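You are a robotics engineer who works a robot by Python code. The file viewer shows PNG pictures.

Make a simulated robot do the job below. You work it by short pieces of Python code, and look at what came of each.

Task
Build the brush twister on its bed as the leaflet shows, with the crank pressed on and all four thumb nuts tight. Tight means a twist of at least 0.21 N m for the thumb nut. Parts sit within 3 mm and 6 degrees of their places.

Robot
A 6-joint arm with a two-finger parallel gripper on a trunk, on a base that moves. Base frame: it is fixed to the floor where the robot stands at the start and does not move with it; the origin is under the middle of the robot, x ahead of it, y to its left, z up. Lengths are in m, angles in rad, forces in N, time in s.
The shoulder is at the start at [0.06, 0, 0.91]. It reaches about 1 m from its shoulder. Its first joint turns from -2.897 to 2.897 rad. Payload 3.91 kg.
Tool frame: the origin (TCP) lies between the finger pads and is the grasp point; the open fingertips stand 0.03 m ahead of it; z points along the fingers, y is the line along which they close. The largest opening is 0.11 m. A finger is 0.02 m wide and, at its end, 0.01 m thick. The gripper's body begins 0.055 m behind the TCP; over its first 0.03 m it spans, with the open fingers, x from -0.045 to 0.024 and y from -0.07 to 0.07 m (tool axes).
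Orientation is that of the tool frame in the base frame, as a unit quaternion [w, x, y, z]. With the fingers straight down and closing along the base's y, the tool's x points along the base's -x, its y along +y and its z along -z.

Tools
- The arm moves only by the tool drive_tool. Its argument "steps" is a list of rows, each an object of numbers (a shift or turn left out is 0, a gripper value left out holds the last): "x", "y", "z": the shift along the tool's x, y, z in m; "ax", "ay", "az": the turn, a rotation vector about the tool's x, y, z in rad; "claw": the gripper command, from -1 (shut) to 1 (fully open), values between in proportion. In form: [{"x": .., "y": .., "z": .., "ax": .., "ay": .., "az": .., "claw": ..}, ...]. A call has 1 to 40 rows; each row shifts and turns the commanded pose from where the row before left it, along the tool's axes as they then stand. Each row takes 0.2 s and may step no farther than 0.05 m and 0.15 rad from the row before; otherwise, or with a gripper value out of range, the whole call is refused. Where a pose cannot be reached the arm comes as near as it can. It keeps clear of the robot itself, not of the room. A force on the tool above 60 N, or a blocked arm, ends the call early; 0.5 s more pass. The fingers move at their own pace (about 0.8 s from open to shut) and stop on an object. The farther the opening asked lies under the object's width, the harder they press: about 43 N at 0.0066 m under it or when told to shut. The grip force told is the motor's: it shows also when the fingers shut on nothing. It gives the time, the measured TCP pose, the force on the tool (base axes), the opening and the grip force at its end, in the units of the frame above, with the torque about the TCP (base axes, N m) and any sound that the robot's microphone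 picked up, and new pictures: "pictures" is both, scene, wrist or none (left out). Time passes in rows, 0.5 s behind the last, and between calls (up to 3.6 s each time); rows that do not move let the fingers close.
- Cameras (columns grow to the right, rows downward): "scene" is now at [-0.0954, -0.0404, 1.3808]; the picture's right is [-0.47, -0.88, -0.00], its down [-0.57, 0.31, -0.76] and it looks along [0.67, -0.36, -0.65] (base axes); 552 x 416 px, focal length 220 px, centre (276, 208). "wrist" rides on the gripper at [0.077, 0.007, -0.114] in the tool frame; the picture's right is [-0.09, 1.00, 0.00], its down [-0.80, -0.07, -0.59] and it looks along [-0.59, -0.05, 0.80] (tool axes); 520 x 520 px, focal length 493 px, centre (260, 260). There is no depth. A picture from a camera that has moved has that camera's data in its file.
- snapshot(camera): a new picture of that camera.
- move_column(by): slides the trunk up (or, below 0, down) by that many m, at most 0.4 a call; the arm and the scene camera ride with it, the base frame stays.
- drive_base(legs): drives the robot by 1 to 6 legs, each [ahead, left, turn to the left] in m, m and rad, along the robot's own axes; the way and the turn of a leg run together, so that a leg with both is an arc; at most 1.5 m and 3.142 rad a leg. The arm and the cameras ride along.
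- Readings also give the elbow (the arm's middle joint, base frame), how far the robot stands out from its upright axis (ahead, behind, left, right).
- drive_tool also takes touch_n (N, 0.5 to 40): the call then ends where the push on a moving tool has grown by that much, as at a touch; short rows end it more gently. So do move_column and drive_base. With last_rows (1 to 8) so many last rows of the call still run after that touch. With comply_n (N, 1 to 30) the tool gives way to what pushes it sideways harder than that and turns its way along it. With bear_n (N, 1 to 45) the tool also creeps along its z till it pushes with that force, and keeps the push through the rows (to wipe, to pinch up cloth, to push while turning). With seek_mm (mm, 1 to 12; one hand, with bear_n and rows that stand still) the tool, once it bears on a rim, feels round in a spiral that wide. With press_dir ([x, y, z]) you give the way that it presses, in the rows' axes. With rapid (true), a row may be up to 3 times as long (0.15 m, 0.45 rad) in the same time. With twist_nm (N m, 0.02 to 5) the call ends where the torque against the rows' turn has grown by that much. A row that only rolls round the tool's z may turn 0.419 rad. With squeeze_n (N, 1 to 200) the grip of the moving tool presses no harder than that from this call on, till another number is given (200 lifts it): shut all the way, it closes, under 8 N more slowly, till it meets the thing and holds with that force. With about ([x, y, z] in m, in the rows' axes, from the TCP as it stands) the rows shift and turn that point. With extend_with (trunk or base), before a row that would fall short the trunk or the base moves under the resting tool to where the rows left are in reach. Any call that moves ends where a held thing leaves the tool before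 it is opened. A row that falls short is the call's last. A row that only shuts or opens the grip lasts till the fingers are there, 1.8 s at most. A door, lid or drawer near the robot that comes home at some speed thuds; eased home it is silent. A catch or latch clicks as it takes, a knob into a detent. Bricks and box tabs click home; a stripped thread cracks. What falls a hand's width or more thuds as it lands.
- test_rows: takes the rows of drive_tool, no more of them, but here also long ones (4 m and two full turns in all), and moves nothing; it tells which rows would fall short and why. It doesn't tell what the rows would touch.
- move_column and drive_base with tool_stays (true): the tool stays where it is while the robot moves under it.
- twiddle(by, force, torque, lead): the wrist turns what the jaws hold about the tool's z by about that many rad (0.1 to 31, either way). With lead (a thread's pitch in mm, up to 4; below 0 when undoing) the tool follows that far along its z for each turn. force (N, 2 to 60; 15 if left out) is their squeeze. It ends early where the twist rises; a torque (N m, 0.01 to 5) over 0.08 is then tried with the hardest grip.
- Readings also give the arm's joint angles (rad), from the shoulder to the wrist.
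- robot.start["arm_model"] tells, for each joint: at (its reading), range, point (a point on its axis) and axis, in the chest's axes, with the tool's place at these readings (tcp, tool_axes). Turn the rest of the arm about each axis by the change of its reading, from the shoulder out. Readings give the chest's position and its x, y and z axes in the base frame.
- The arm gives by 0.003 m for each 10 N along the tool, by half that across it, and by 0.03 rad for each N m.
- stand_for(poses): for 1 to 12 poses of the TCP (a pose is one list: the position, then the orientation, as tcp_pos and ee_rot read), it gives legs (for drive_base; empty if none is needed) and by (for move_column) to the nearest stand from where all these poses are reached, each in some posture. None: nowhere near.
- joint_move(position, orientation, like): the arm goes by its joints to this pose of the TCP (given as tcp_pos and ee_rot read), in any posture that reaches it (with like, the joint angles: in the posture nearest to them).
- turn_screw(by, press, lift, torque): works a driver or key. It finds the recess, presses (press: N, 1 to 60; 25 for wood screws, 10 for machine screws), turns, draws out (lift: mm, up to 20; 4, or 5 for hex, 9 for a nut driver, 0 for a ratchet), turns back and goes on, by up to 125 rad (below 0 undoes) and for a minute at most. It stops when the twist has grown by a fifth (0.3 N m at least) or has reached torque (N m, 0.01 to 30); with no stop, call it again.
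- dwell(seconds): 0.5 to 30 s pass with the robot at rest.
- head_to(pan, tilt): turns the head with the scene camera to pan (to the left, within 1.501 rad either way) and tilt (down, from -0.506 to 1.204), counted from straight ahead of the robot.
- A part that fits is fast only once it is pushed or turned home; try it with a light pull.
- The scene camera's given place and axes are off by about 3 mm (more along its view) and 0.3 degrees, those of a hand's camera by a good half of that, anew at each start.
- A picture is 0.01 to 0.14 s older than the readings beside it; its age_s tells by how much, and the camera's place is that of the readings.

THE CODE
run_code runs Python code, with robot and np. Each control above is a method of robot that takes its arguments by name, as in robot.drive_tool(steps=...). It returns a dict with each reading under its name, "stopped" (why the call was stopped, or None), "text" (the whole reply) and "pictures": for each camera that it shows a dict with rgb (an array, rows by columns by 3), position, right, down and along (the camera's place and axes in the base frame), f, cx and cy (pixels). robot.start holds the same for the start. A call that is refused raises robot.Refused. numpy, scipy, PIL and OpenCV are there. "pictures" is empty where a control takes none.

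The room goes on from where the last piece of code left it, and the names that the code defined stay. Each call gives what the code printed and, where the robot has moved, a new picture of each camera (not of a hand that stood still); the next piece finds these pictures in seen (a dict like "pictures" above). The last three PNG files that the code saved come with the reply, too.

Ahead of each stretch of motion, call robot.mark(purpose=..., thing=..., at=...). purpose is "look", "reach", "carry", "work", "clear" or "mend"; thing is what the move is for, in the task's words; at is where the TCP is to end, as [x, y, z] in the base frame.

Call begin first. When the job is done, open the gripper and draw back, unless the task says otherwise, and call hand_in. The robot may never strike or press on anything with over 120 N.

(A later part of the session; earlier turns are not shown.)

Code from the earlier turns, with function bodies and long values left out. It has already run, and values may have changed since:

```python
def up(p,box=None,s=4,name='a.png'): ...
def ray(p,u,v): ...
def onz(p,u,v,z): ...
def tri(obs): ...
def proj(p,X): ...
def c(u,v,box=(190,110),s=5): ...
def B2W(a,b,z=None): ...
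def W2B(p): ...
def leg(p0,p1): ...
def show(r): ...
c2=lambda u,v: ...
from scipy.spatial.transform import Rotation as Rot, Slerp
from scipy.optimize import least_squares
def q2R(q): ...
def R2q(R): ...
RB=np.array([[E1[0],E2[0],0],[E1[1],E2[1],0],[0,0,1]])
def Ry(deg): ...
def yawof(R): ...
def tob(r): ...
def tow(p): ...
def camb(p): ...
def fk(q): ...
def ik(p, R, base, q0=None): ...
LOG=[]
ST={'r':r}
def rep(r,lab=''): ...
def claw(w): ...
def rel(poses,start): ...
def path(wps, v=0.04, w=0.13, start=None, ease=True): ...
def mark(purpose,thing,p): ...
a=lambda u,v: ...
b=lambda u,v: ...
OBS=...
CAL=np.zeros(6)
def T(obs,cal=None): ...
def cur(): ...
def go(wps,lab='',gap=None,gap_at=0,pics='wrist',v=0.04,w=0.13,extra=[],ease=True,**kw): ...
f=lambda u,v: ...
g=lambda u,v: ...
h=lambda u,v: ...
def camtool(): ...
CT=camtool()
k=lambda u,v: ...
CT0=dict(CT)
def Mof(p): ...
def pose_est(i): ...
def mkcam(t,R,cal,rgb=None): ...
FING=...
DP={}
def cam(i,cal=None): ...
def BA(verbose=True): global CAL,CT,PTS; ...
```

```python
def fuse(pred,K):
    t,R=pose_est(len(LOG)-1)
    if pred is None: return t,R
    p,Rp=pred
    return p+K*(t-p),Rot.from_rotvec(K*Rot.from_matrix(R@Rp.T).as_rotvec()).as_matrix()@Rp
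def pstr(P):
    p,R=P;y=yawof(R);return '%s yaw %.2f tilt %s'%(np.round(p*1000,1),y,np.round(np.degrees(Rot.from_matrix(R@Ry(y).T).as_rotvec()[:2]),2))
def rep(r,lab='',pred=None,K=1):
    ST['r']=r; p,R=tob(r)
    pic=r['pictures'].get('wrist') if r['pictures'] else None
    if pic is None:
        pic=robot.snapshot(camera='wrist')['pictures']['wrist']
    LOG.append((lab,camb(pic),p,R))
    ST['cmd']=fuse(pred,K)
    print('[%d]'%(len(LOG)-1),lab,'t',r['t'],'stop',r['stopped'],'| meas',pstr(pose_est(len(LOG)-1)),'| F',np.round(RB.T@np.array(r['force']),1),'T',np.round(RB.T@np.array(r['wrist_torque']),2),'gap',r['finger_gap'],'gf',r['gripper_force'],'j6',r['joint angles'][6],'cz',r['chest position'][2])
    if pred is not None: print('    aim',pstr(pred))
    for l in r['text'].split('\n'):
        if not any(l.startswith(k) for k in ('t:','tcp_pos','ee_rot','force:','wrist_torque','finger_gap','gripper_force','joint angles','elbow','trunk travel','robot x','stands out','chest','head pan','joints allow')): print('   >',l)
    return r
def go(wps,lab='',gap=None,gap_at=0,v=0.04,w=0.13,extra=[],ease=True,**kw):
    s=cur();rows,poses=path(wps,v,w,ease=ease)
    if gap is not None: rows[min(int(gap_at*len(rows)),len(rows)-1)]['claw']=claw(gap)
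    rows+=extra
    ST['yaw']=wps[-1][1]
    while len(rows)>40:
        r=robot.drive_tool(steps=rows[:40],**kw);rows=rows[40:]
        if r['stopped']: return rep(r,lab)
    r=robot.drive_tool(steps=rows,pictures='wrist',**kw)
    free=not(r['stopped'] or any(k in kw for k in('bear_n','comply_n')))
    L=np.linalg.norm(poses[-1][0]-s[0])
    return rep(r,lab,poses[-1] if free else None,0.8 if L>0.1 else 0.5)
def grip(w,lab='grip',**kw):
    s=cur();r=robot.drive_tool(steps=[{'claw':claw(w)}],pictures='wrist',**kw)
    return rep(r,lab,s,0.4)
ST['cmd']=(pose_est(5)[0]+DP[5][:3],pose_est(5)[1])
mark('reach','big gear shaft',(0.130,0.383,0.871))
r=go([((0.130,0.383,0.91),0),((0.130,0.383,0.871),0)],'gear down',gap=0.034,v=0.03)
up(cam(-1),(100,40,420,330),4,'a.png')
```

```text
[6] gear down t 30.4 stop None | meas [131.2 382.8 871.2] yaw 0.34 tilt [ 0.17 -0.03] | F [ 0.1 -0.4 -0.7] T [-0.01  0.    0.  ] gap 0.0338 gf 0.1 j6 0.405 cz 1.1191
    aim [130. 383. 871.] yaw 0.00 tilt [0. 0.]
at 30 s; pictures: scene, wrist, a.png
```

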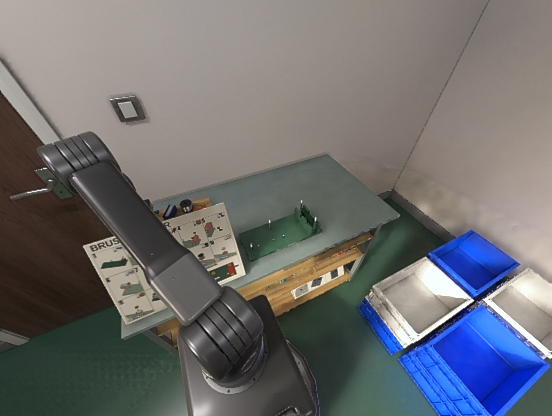

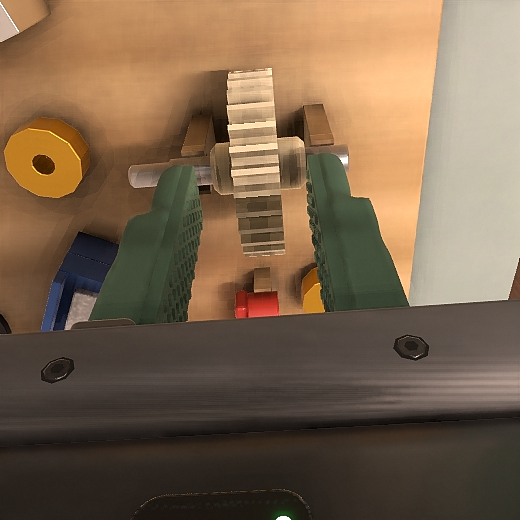

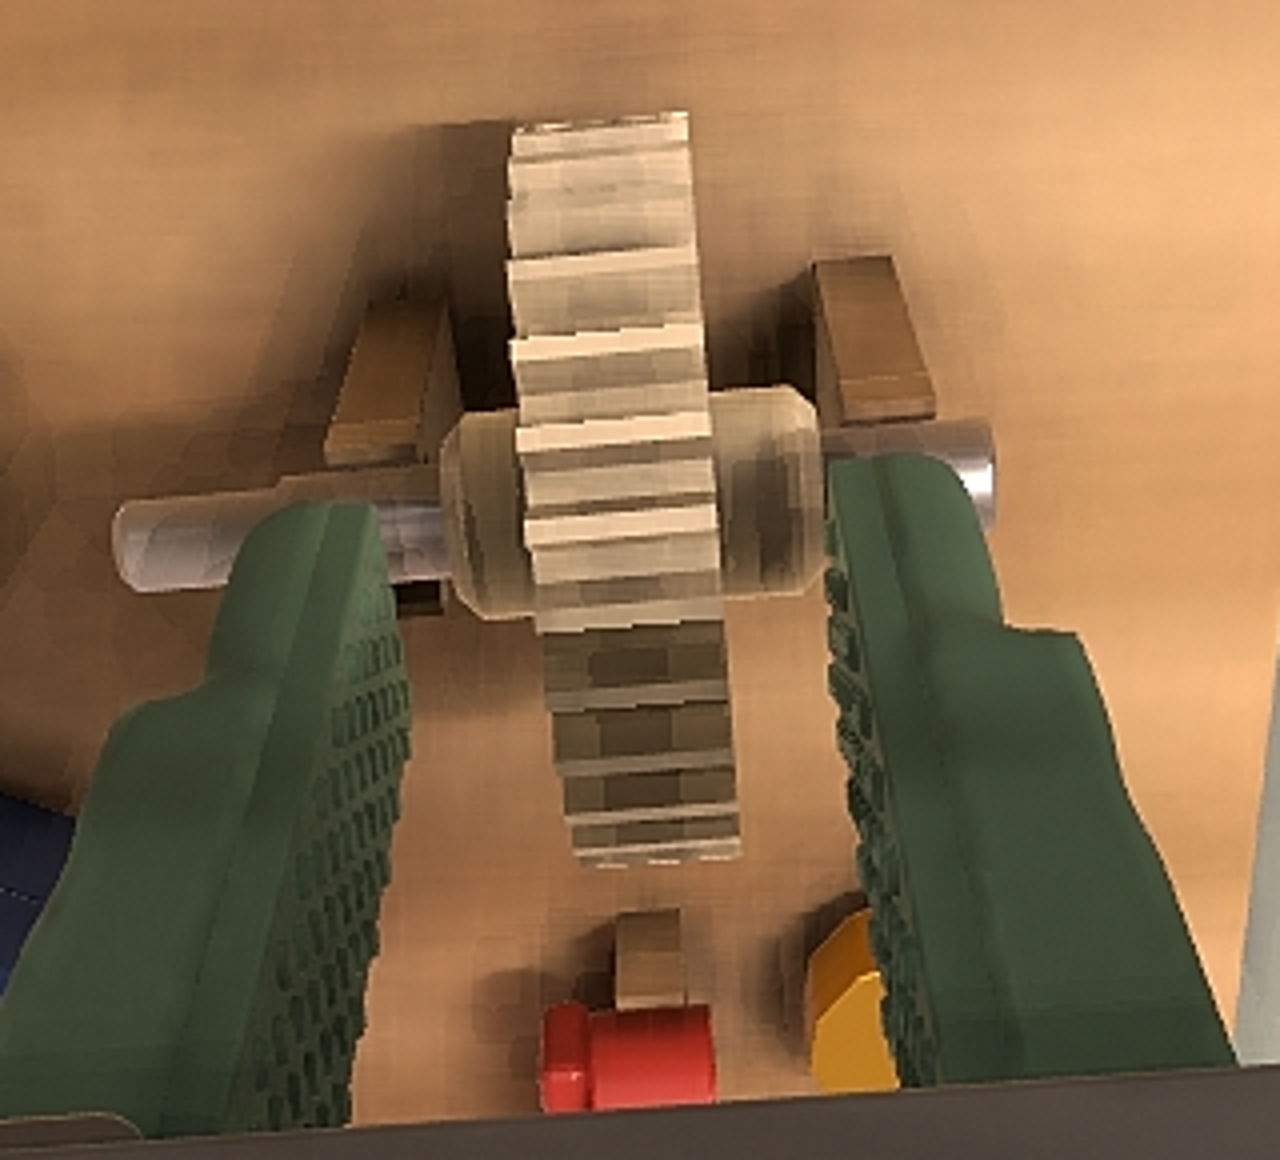

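```python
m=lambda u,v:(6,100+u/4,40+v/4)
OBS['gend'].append(m(116,549));OBS['gshort'].append(m(994,476));OBS['nut2'].append((6,43.2,164.3))
FING+=[(.0338,1,-1,*m(374,503)[1:]),(.0338,1,1,*m(831,461)[1:])]
BA(False);print(PTS['gend'],PTS['gshort'],PTS['nut2'],DP[6],DP[5])
for uv in [(116,549),(445,518),(822,488),(994,476)]: print(onz(CT,*m(*uv)[1:],0.0435)*1000)
mark('work','big gear shaft',(0.130,0.383,0.871))
r=grip(0,squeeze_n=25)
up(cam(-1),(100,40,420,330),4,'a.png')
```

```text
cal mm/mrad [-0.6525  2.9428  1.3331 -1.5805  0.4086  1.772 ] finger [-0.4629  1.0242 -0.2854] cost 23.972944320516092 205
[0.1755 0.3826 0.8277] [0.0987 0.3827 0.8266] [0.2146 0.3843 0.8067] [ 0.0005  0.0002  0.     -0.     -0.     -0.0003] [-0.0001 -0.0006 -0.0003 -0.0004 -0.0001  0.0002]
[  0.7783 -43.7678  43.5   ]
[  1.1193 -14.5786  43.5   ]
[ 0.9872 18.1486 43.5   ]
[ 0.7709 32.8782 43.5   ]
[7] grip t 31.9 stop None | meas [131.9 382.8 870.4] yaw 0.31 tilt [-0.02 -0.14] | F [-0.2 -0.4  0.5] T [-0.01  0.01  0.05] gap 0.0133 gf 25.1 j6 0.407 cz 1.119
    aim [130.6 382.9 871.1] yaw 0.17 tilt [ 0.08 -0.02]
   > mean force: [0.17, 0.22, 0.02]
at 32 s; pictures: scene, wrist, a.png
```

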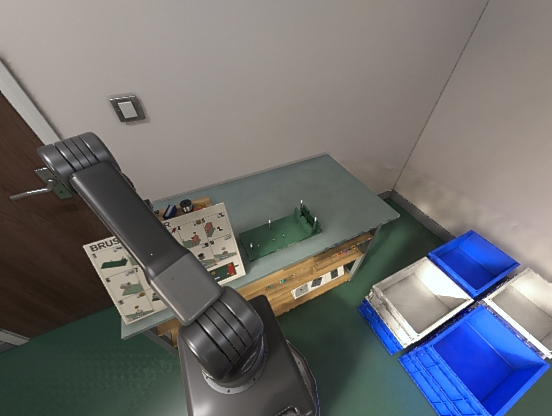

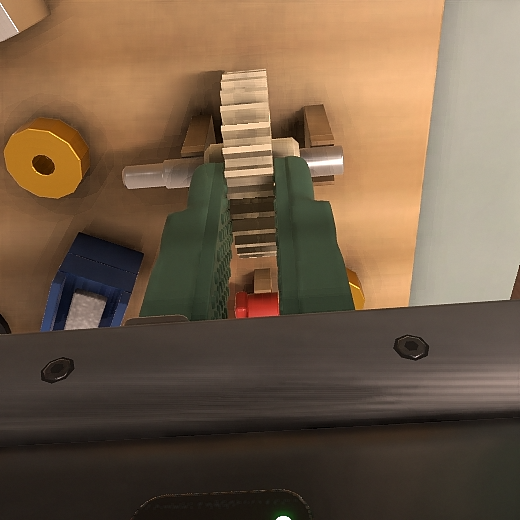

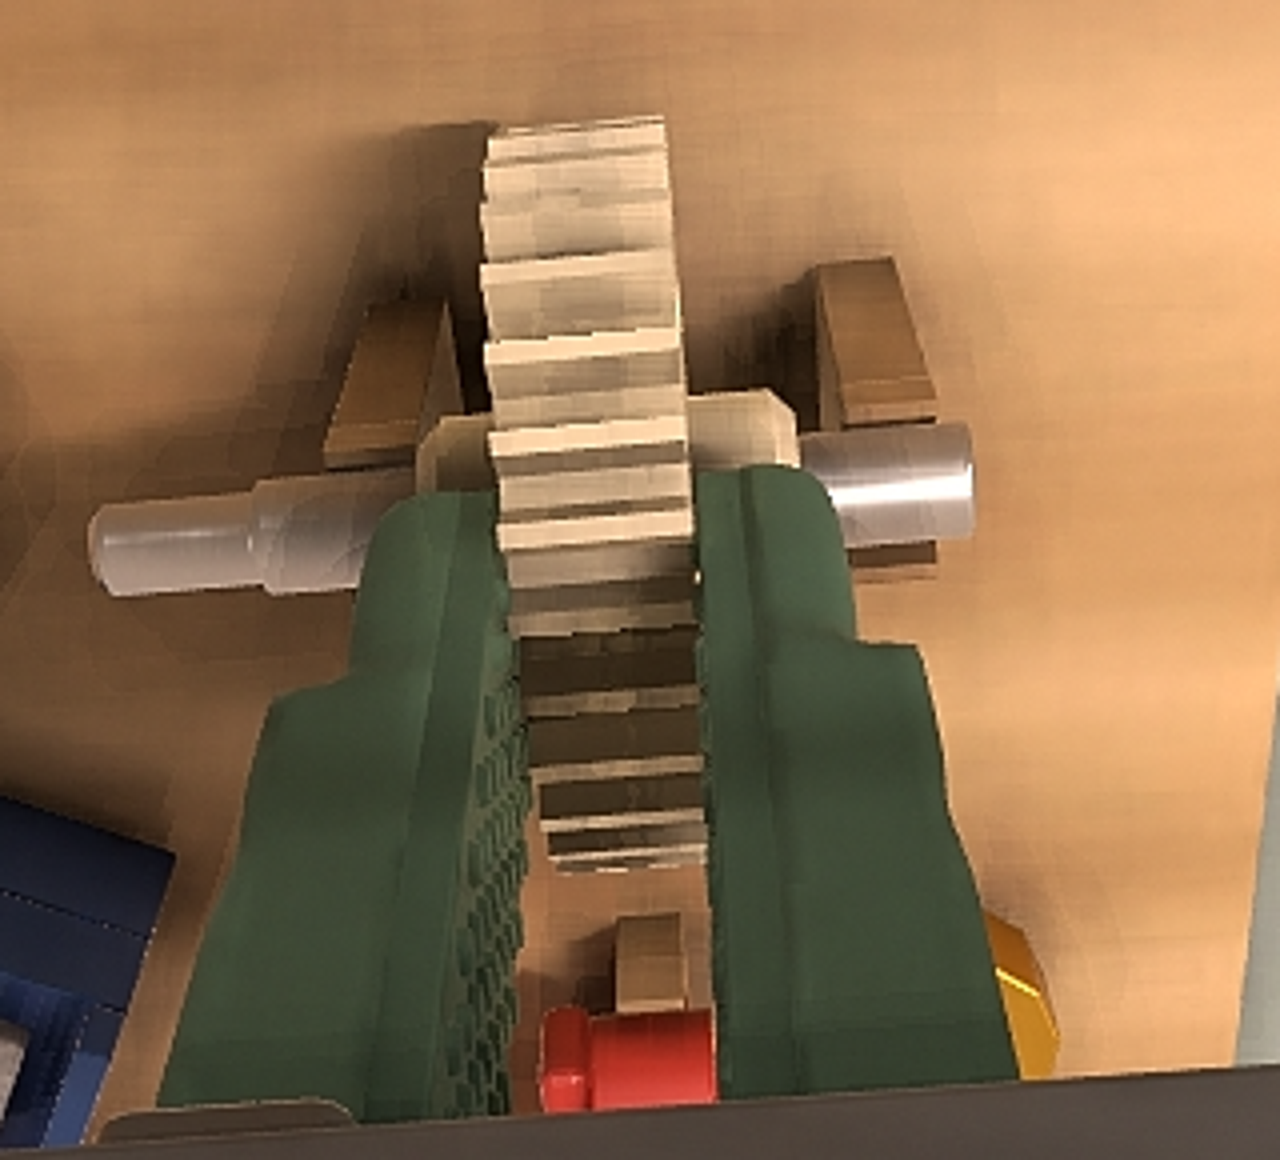

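```python
mark('carry','big gear shaft',(0.788,0.161,0.879))
p0=cur()[0]
r=go([((p0[0],p0[1],0.90),0),((0.14,0.38,0.95),0),((0.28,0.36,1.0),0),((0.55,0.31,1.01),0),((0.76,0.175,1.0),0.4),((0.788,0.159,0.965),0.4),((0.788,0.159,0.925),0.4)],'gear over')
up(cam(-1),(100,0,420,330),4,'a.png')
```

```text
[8] gear over t 37.8 stop None | meas [788.5 158.7 921.9] yaw 0.43 tilt [0.09 0.23] | F [ 0.1 -0.1 -0.6] T [-0.01 -0.01  0.01] gap 0.0132 gf 24.7 j6 -0.759 cz 1.1194
    aim [788. 159. 925.] yaw 0.40 tilt [0. 0.]
at 38 s; pictures: scene, wrist, a.png
```

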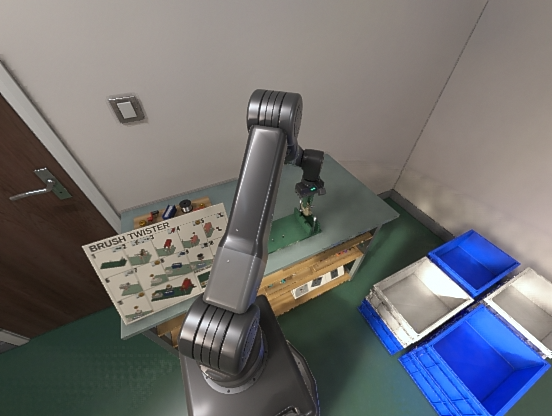

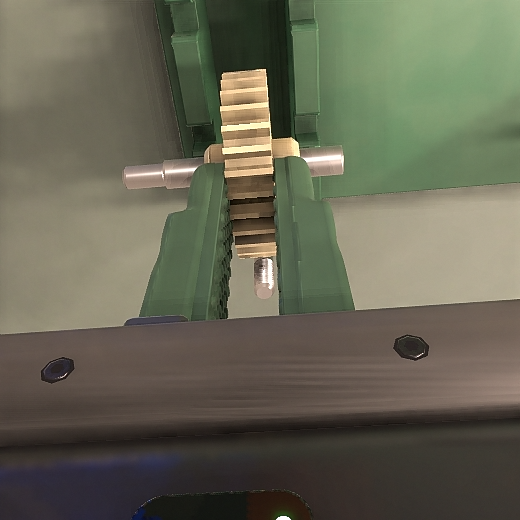

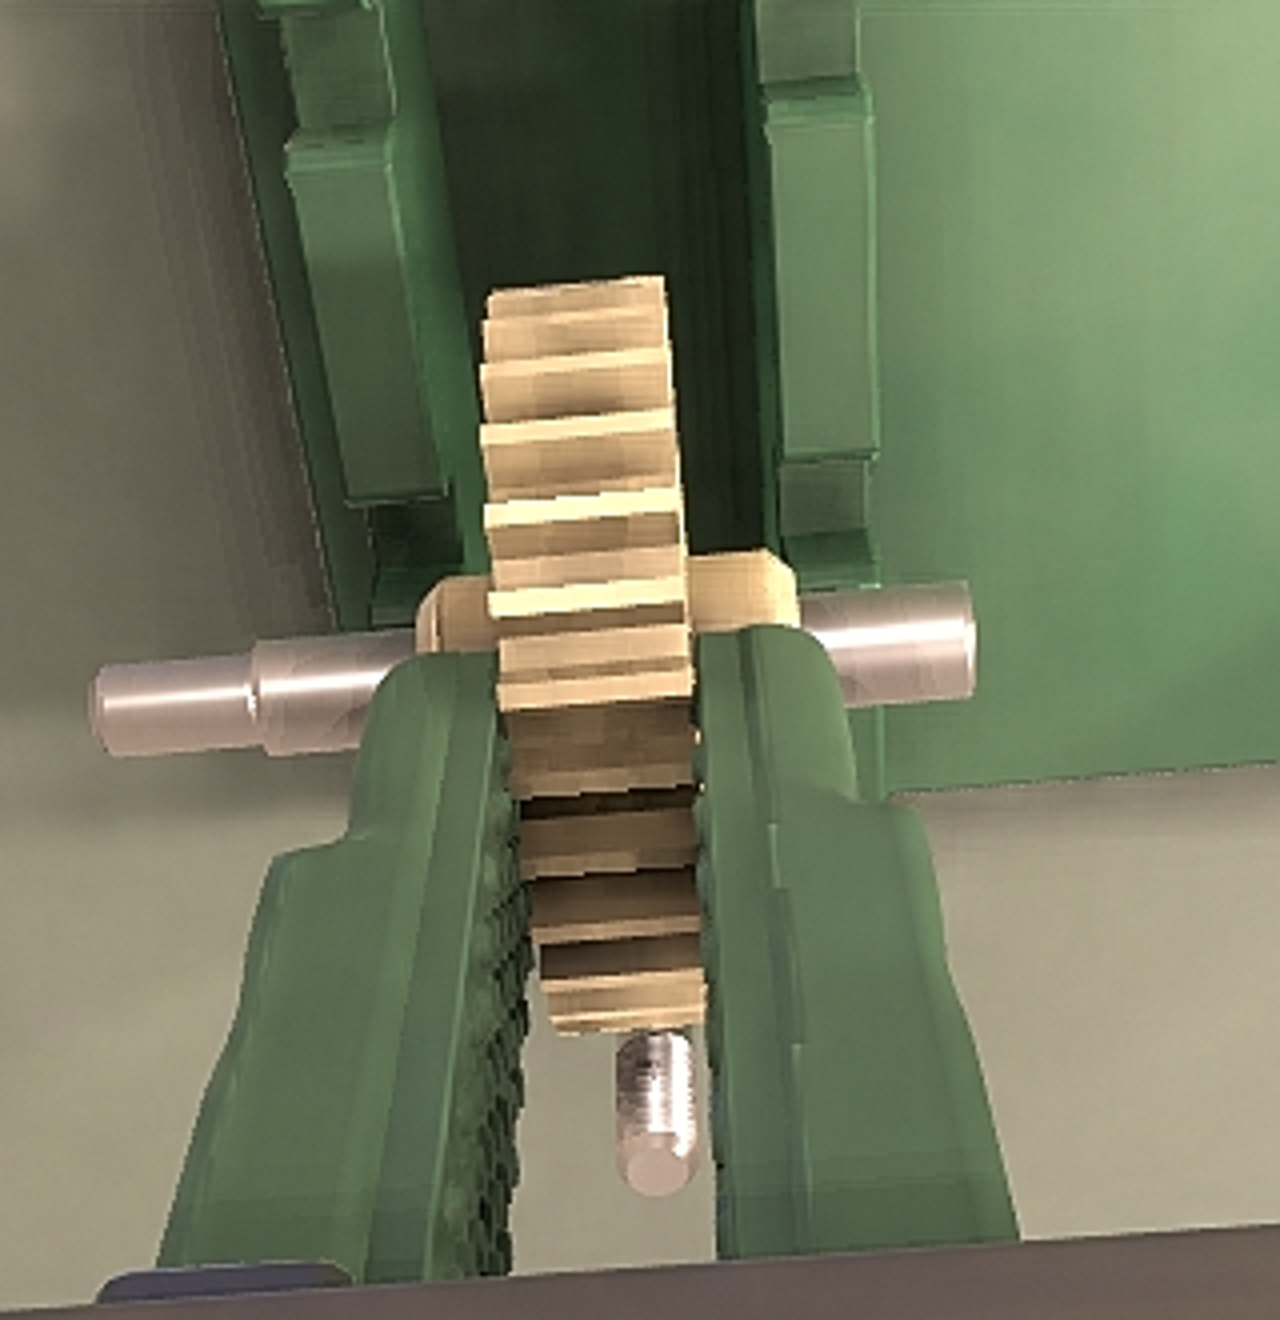

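```python
m=lambda u,v:(8,100+u/4,v/4)
for n,uv in dict(studB=(656,1166),A3h=(780,458),A3l=(878,454),B3h=(347,501),B3l=(449,494),A2h=(770,128),A2l=(873,122),B2h=(288,172),B2l=(392,166)).items(): OBS[n].append(m(*uv))
BA(False)
for n in PTS:
    if n[0] in 'AB' or n.startswith('stud'): print(n,PTS[n]*1000)
def est(i=-1):
    i=i%len(LOG);t,R=pose_est(i);d=DP.get(i,np.zeros(6));return t+d[:3],Rot.from_rotvec(d[3:]).as_matrix()@R
print(pstr(est()))
t,R=est()
for uv in [(90,712),(256,698),(974,638)]:
    q=onz(CT,*m(*uv)[1:],0.0435);print(q*1000,(t+R@q)*1000)
```

```text
cal mm/mrad [-0.7699  2.757   0.9906 -2.6159  2.247   1.2527] finger [-0.4511  1.0944 -0.227 ] cost 46.492169070493105 229
A0l [761.6622  76.0007 840.8784]
A0h [771.2417  75.9852 840.047 ]
A1l [762.0804 111.1142 839.694 ]
A1h [771.7554 110.7186 839.462 ]
A2l [761.5304 123.5758 840.1184]
A2h [770.9988 123.1761 840.5582]
A3l [761.3521 155.4019 840.3276]
A3h [771.2242 154.9208 840.5067]
A4l [761.2158 167.2589 839.9696]
A4h [770.6574 166.9675 839.9962]
A5l [761.1111 216.3143 840.2845]
A5h [770.9028 216.6847 839.6319]
B0h [815.8567  76.1817 840.174 ]
B1l [805.8981 111.348  839.4608]
B1h [815.9047 111.1498 839.4052]
B2l [806.101  123.8422 839.5029]
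B2h [815.8944 123.7011 839.1495]
B3l [805.2726 155.84   840.0611]
B3h [815.6836 155.7852 839.9763]
B4l [805.1035 168.3453 841.9008]
B4h [814.7567 168.7184 841.5424]
studF [788.8594  88.4762 890.3055]
studB [788.1144 204.5975 890.9429]
[788.5 158.3 923. ] yaw 0.45 tilt [0.09 0.21]
[  0.7697 -46.1494  43.5   ] [834.4856 157.994  879.3444]
[  0.7878 -31.3452  43.5   ] [819.6822 157.8595 879.3998]
[ 0.8126 31.22   43.5   ] [757.1195 157.3429 879.6336]
at 38 s; pictures: none, as the robot has not moved
```

```python
ST['cmd']=est()
r=go([((0.7883,0.1621,0.908),0.45),((0.7883,0.1621,0.892),0.45)],'gear low',v=0.015)
up(cam(-1),(100,80,380,260),5,'a.png')
```

```text
[9] gear low t 39.8 stop None | meas [788.6 161.6 892.1] yaw 0.47 tilt [-0.17 -0.14] | F [ 0.4  0.1 -1.1] T [-0.   -0.01  0.04] gap 0.0132 gf 24.8 j6 -0.747 cz 1.1195
    aim [788.3 162.1 892. ] yaw 0.45 tilt [0. 0.]
at 40 s; pictures: scene, wrist, a.png
```

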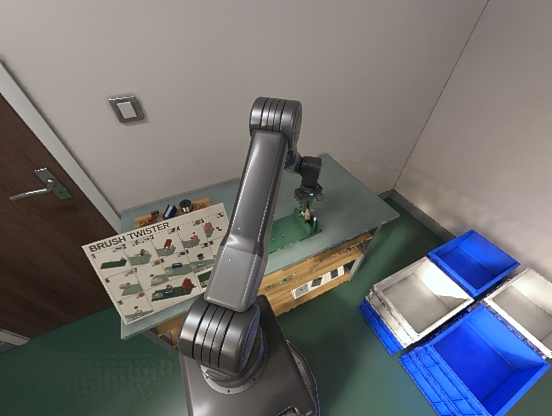

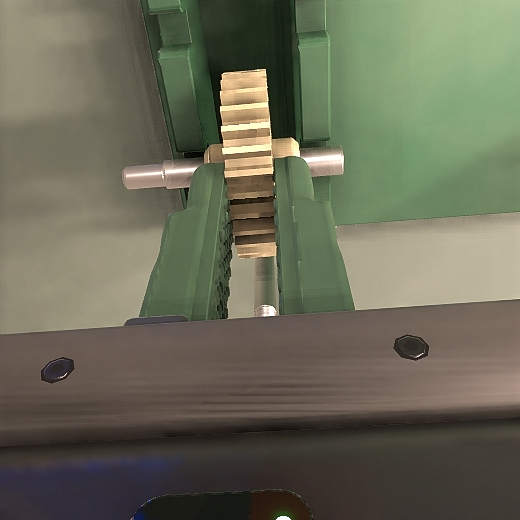

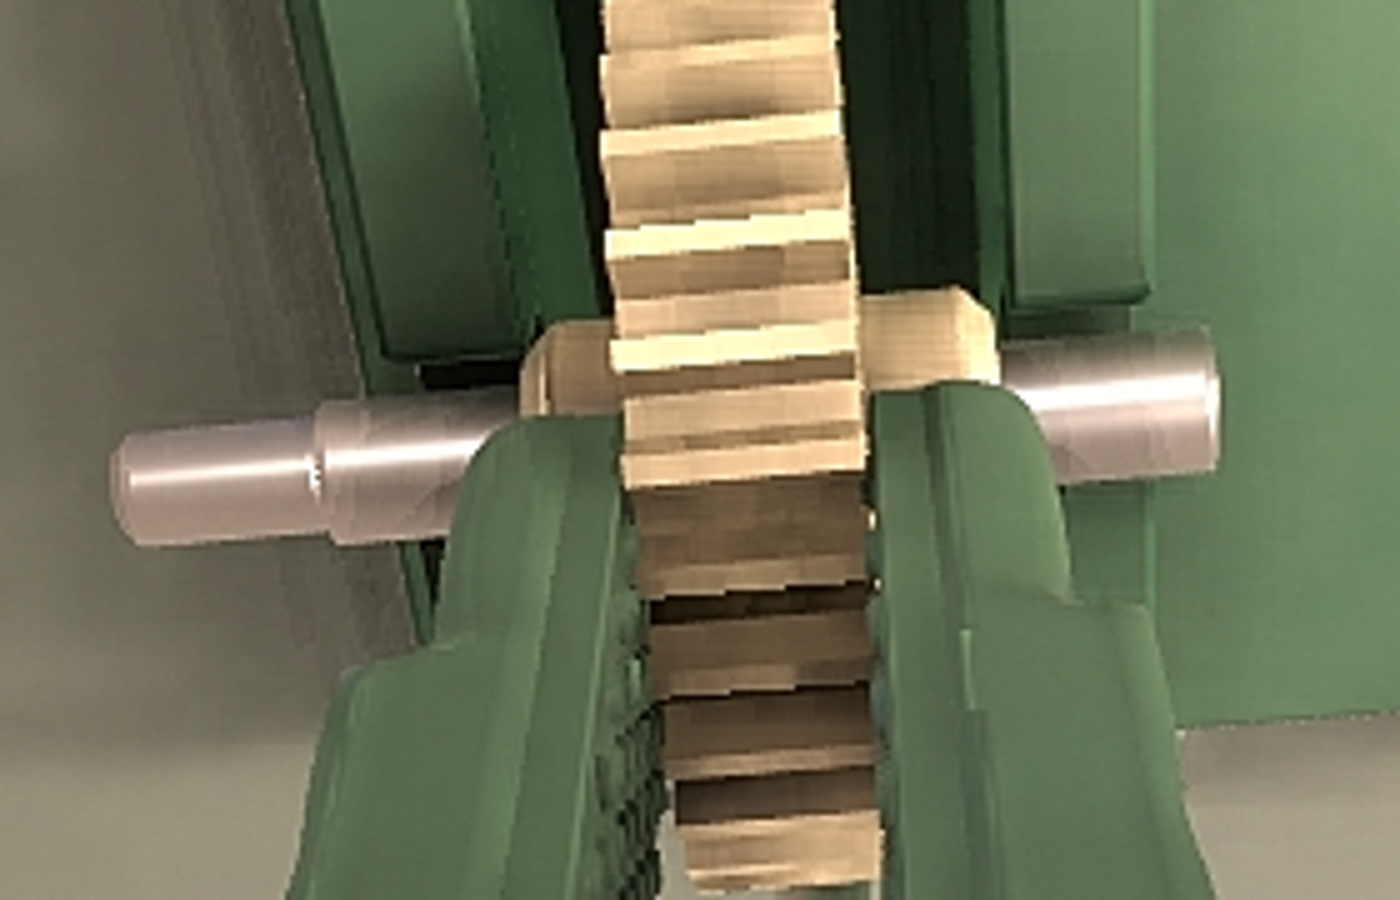

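```python
for uv in [(1012,310),(1148,301),(385,362),(515,356)]: print(onz(CT,100+uv[0]/5,80+uv[1]/5,0.052)*1000)
r=go([((0.7883,0.1621,0.874),0.45)],'gear seat',v=0.002,ease=False,touch_n=3)
up(cam(-1),(100,80,380,260),5,'a.png')
```

```text
[ 4.7996 17.8631 52.    ]
[ 4.605  27.4659 52.    ]
[  4.9143 -27.0945  52.    ]
[  4.5287 -17.7374  52.    ]
[10] gear seat t 41.8 stop stopped in row 8: the force on the tool changed by as much as was asked; the commanded pose now lies on the row's line, as far along as the tool got | meas [787.9 160.9 882.4] yaw 0.47 tilt [-0.03  0.28] | F [-1.3 -0.4 -0.3] T [ 0.05  0.06 -0.03] gap 0.0132 gf 25.1 j6 -0.754 cz 1.1194
   > stopped in row 8: the force on the tool changed by as much as was asked; the commanded pose now lies on the row's line, as far along as the tool got
at 42 s; pictures: scene, wrist, a.png
```

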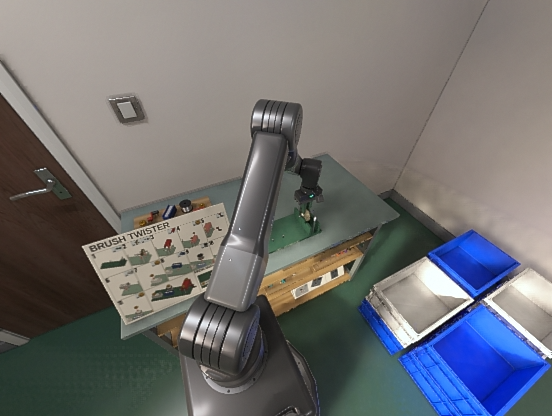

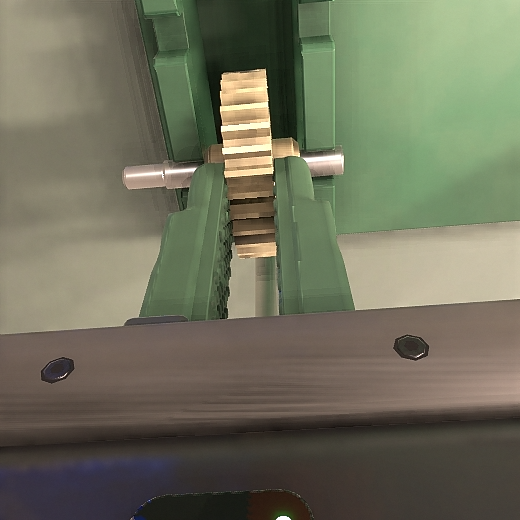

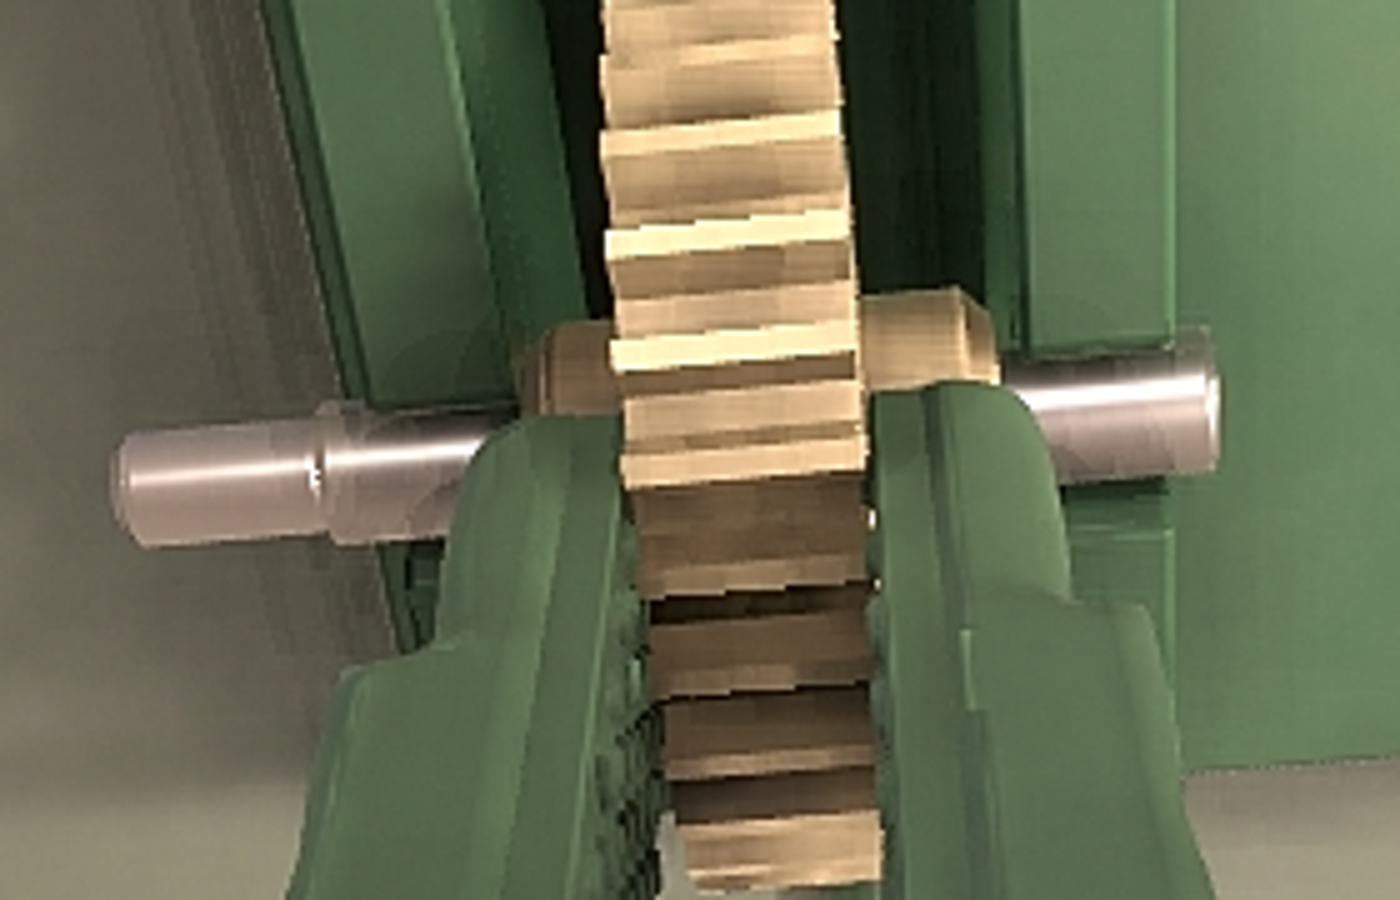

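```python
for uv in [(1028,352),(1174,343),(1172,530),(366,407),(505,400),(400,600)]: print(uv,onz(CT,100+uv[0]/5,80+uv[1]/5,0.0424)*1000)
for uv in [(520,400),(998,370)]: print(uv,onz(CT,100+uv[0]/5,80+uv[1]/5,0.041)*1000)
im=cam(-1)['rgb'].astype(float); im=np.clip(255*(im/255)**0.6,0,255).astype(np.uint8)
up(im,(270,120,360,200),12,'a.png');up(im,(150,130,240,210),12,'b.png')
im=cam(8)['rgb'].astype(float); im=np.clip(255*(im/255)**0.6,0,255).astype(np.uint8)
up(im,(150,0,330,160),7,'c.png')
```

```text
(1028, 352) [ 5.8188 18.2901 42.4   ]
(1174, 343) [ 5.5794 28.1011 42.4   ]
(1172, 530) [-8.5316 27.9685 42.4   ]
(366, 407) [  5.8853 -26.93    42.4   ]
(505, 400) [  5.5399 -17.3873  42.4   ]
(400, 600) [ -9.1618 -27.3922  42.4   ]
(520, 400) [  6.0776 -16.1429  41.    ]
(998, 370) [ 5.3368 16.1525 41.    ]
at 42 s; pictures: a.png, b.png, c.png
```

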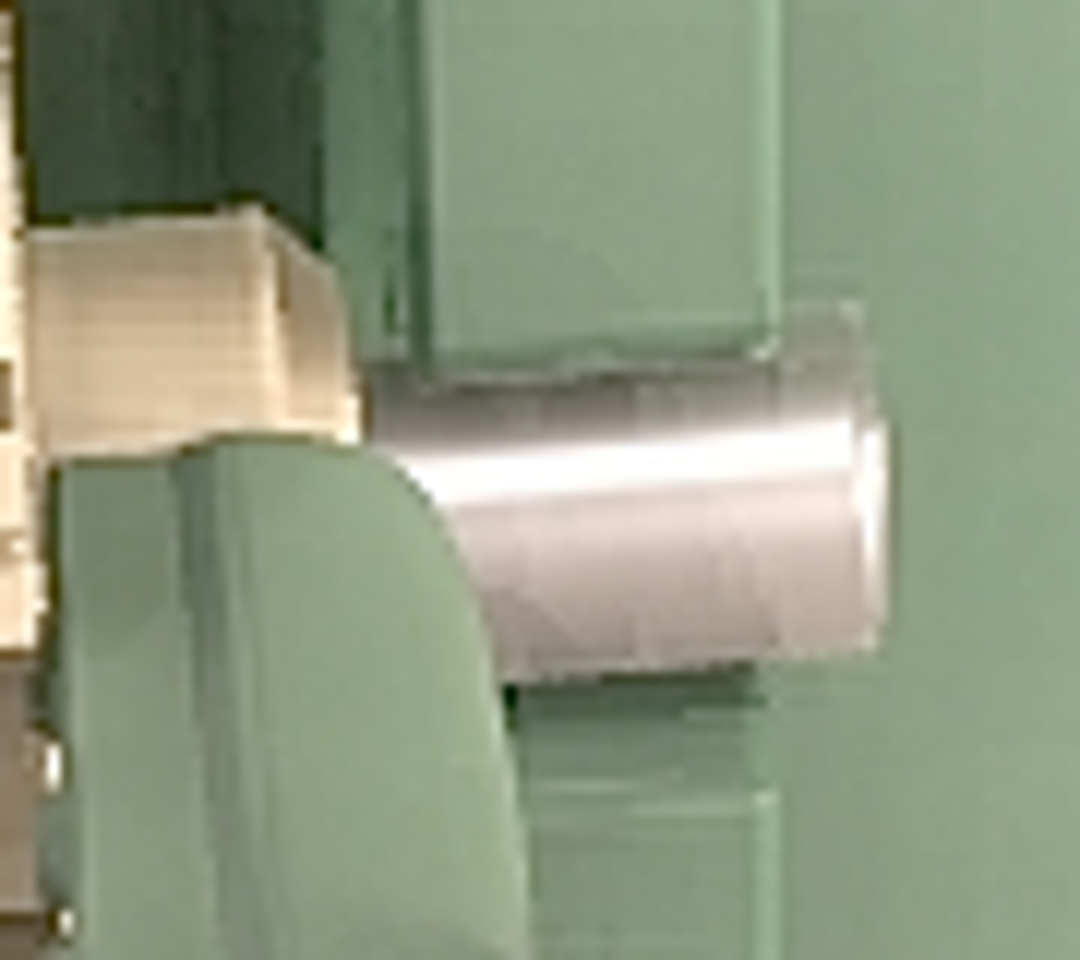

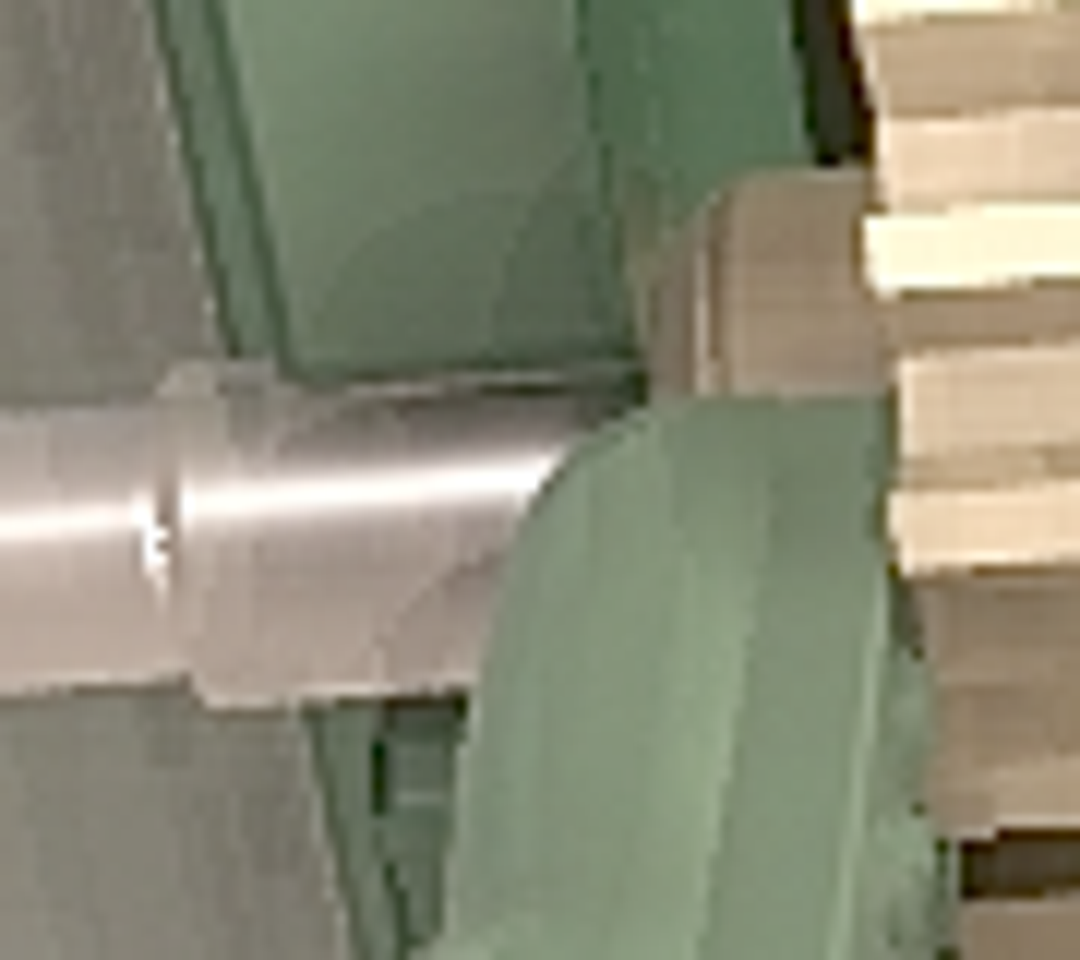

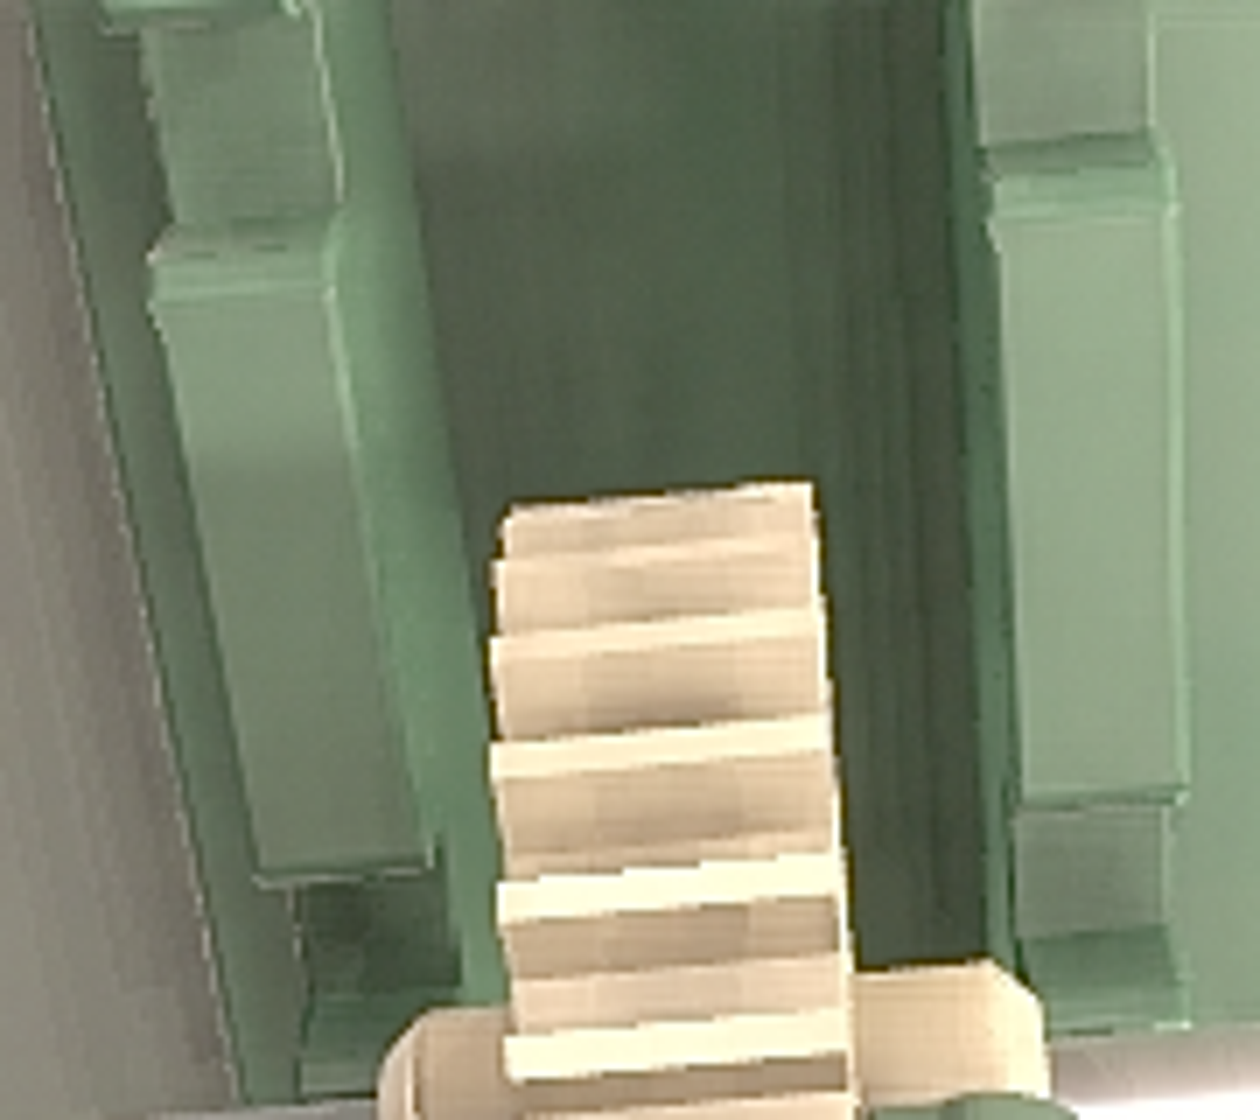

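```python
def nudge(d,lab='',dyaw=0,**kw):
    p,R=cur();y=yawof(R);y+=360*np.round((ST.get('yaw',0)-y)/360)
    tl=np.degrees(Rot.from_matrix(R@Ry(y).T).as_rotvec()[:2])
    d=np.atleast_2d(d)
    return go([(p+np.array(a)/1000,y+dyaw,tl) for a in d],lab,**kw)
r=nudge([(-0.3,1.8,-1),(-0.3,1.8,-10)],'gear seat2',v=0.0015,ease=False,touch_n=4)
up(cam(-1),(100,80,380,260),5,'a.png')
```

```text
[11] gear seat2 t 42.9 stop stopped in row 3: the force on the tool changed by as much as was asked; the commanded pose now lies on the row's line, as far along as the tool got | meas [788.9 162.  882.1] yaw 0.29 tilt [-0.31  0.12] | F [ 1.  -3.3  0.8] T [-0.16 -0.   -0.03] gap 0.0132 gf 24.7 j6 -0.745 cz 1.1194
   > stopped in row 3: the force on the tool changed by as much as was asked; the commanded pose now lies on the row's line, as far along as the tool got
at 43 s; pictures: scene, wrist, a.png
```

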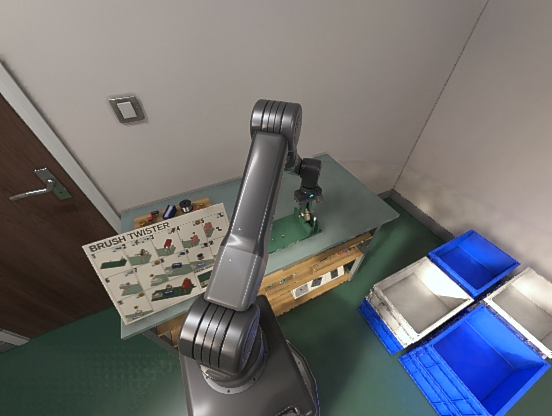

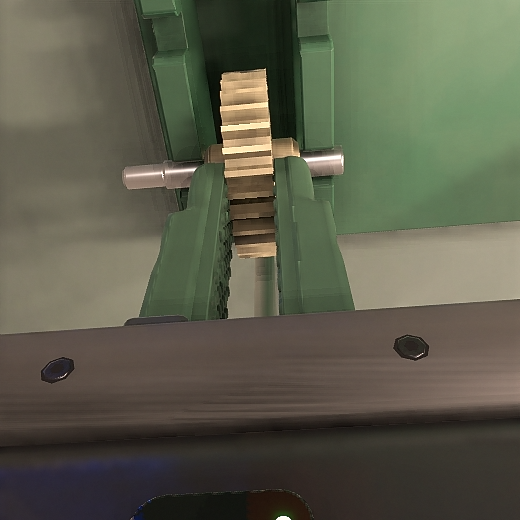

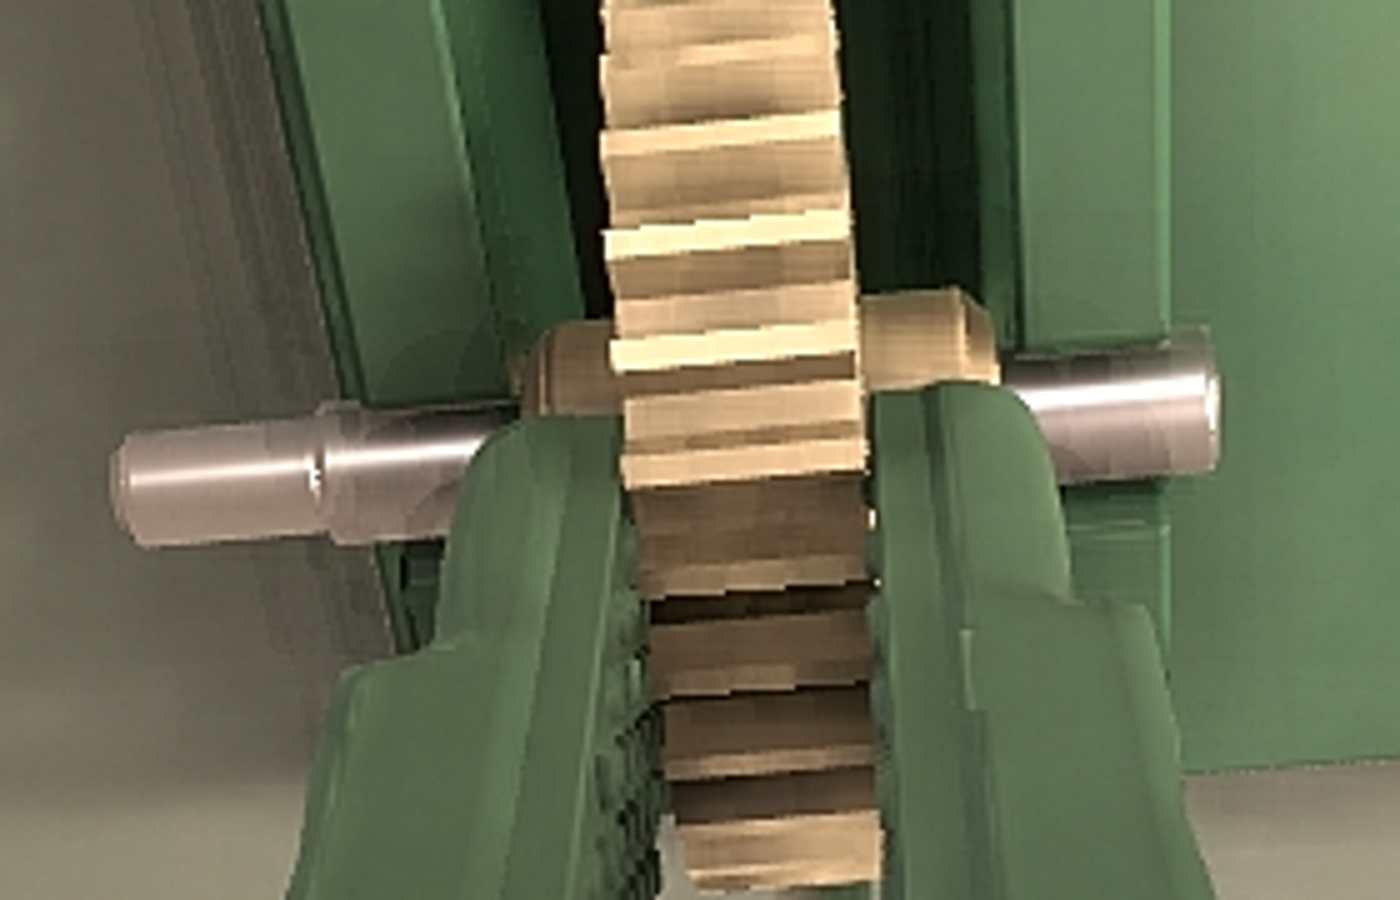

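```python
c8=lambda u,v:(8,150+u/7,v/7)
for n,o in dict(f_l=[a(503,279),c8(1152,135)],f_h=[a(497,340),c8(980,148)],b_l=[a(836,302),c8(1168,930)],b_h=[a(830,360),c8(1018,942)],ftop=[a(508,322),c8(1178,208)]).items(): print(n,*T(o))
print(onz(cam(2),*a(421,273)[1:],0.83),onz(cam(2),*a(503,279)[1:],0.83))
# wall corners followed through the descent
up(cam(9),(130,0,350,110),6,'a.png');up(cam(11),(130,0,350,110),6,'b.png')
im=cam(2)['rgb'].astype(float); im=np.clip(255*(im/255)**0.7,0,255).astype(np.uint8)
up(im,(205,195,295,275),14,'c.png')
```

```text
f_l [0.7617 0.1221 0.8291] [0.0001 0.0001]
f_h [0.7711 0.1219 0.8295] [0. 0.]
b_l [0.7614 0.1675 0.8296] [0.0001 0.0001]
b_h [0.7708 0.1676 0.8293] [0.0001 0.0001]
ftop [0.7614 0.1234 0.8407] [0.0001 0.0001]
[0.7612 0.1112 0.83  ] [0.7612 0.1222 0.83  ]
at 43 s; pictures: a.png, b.png, c.png
```

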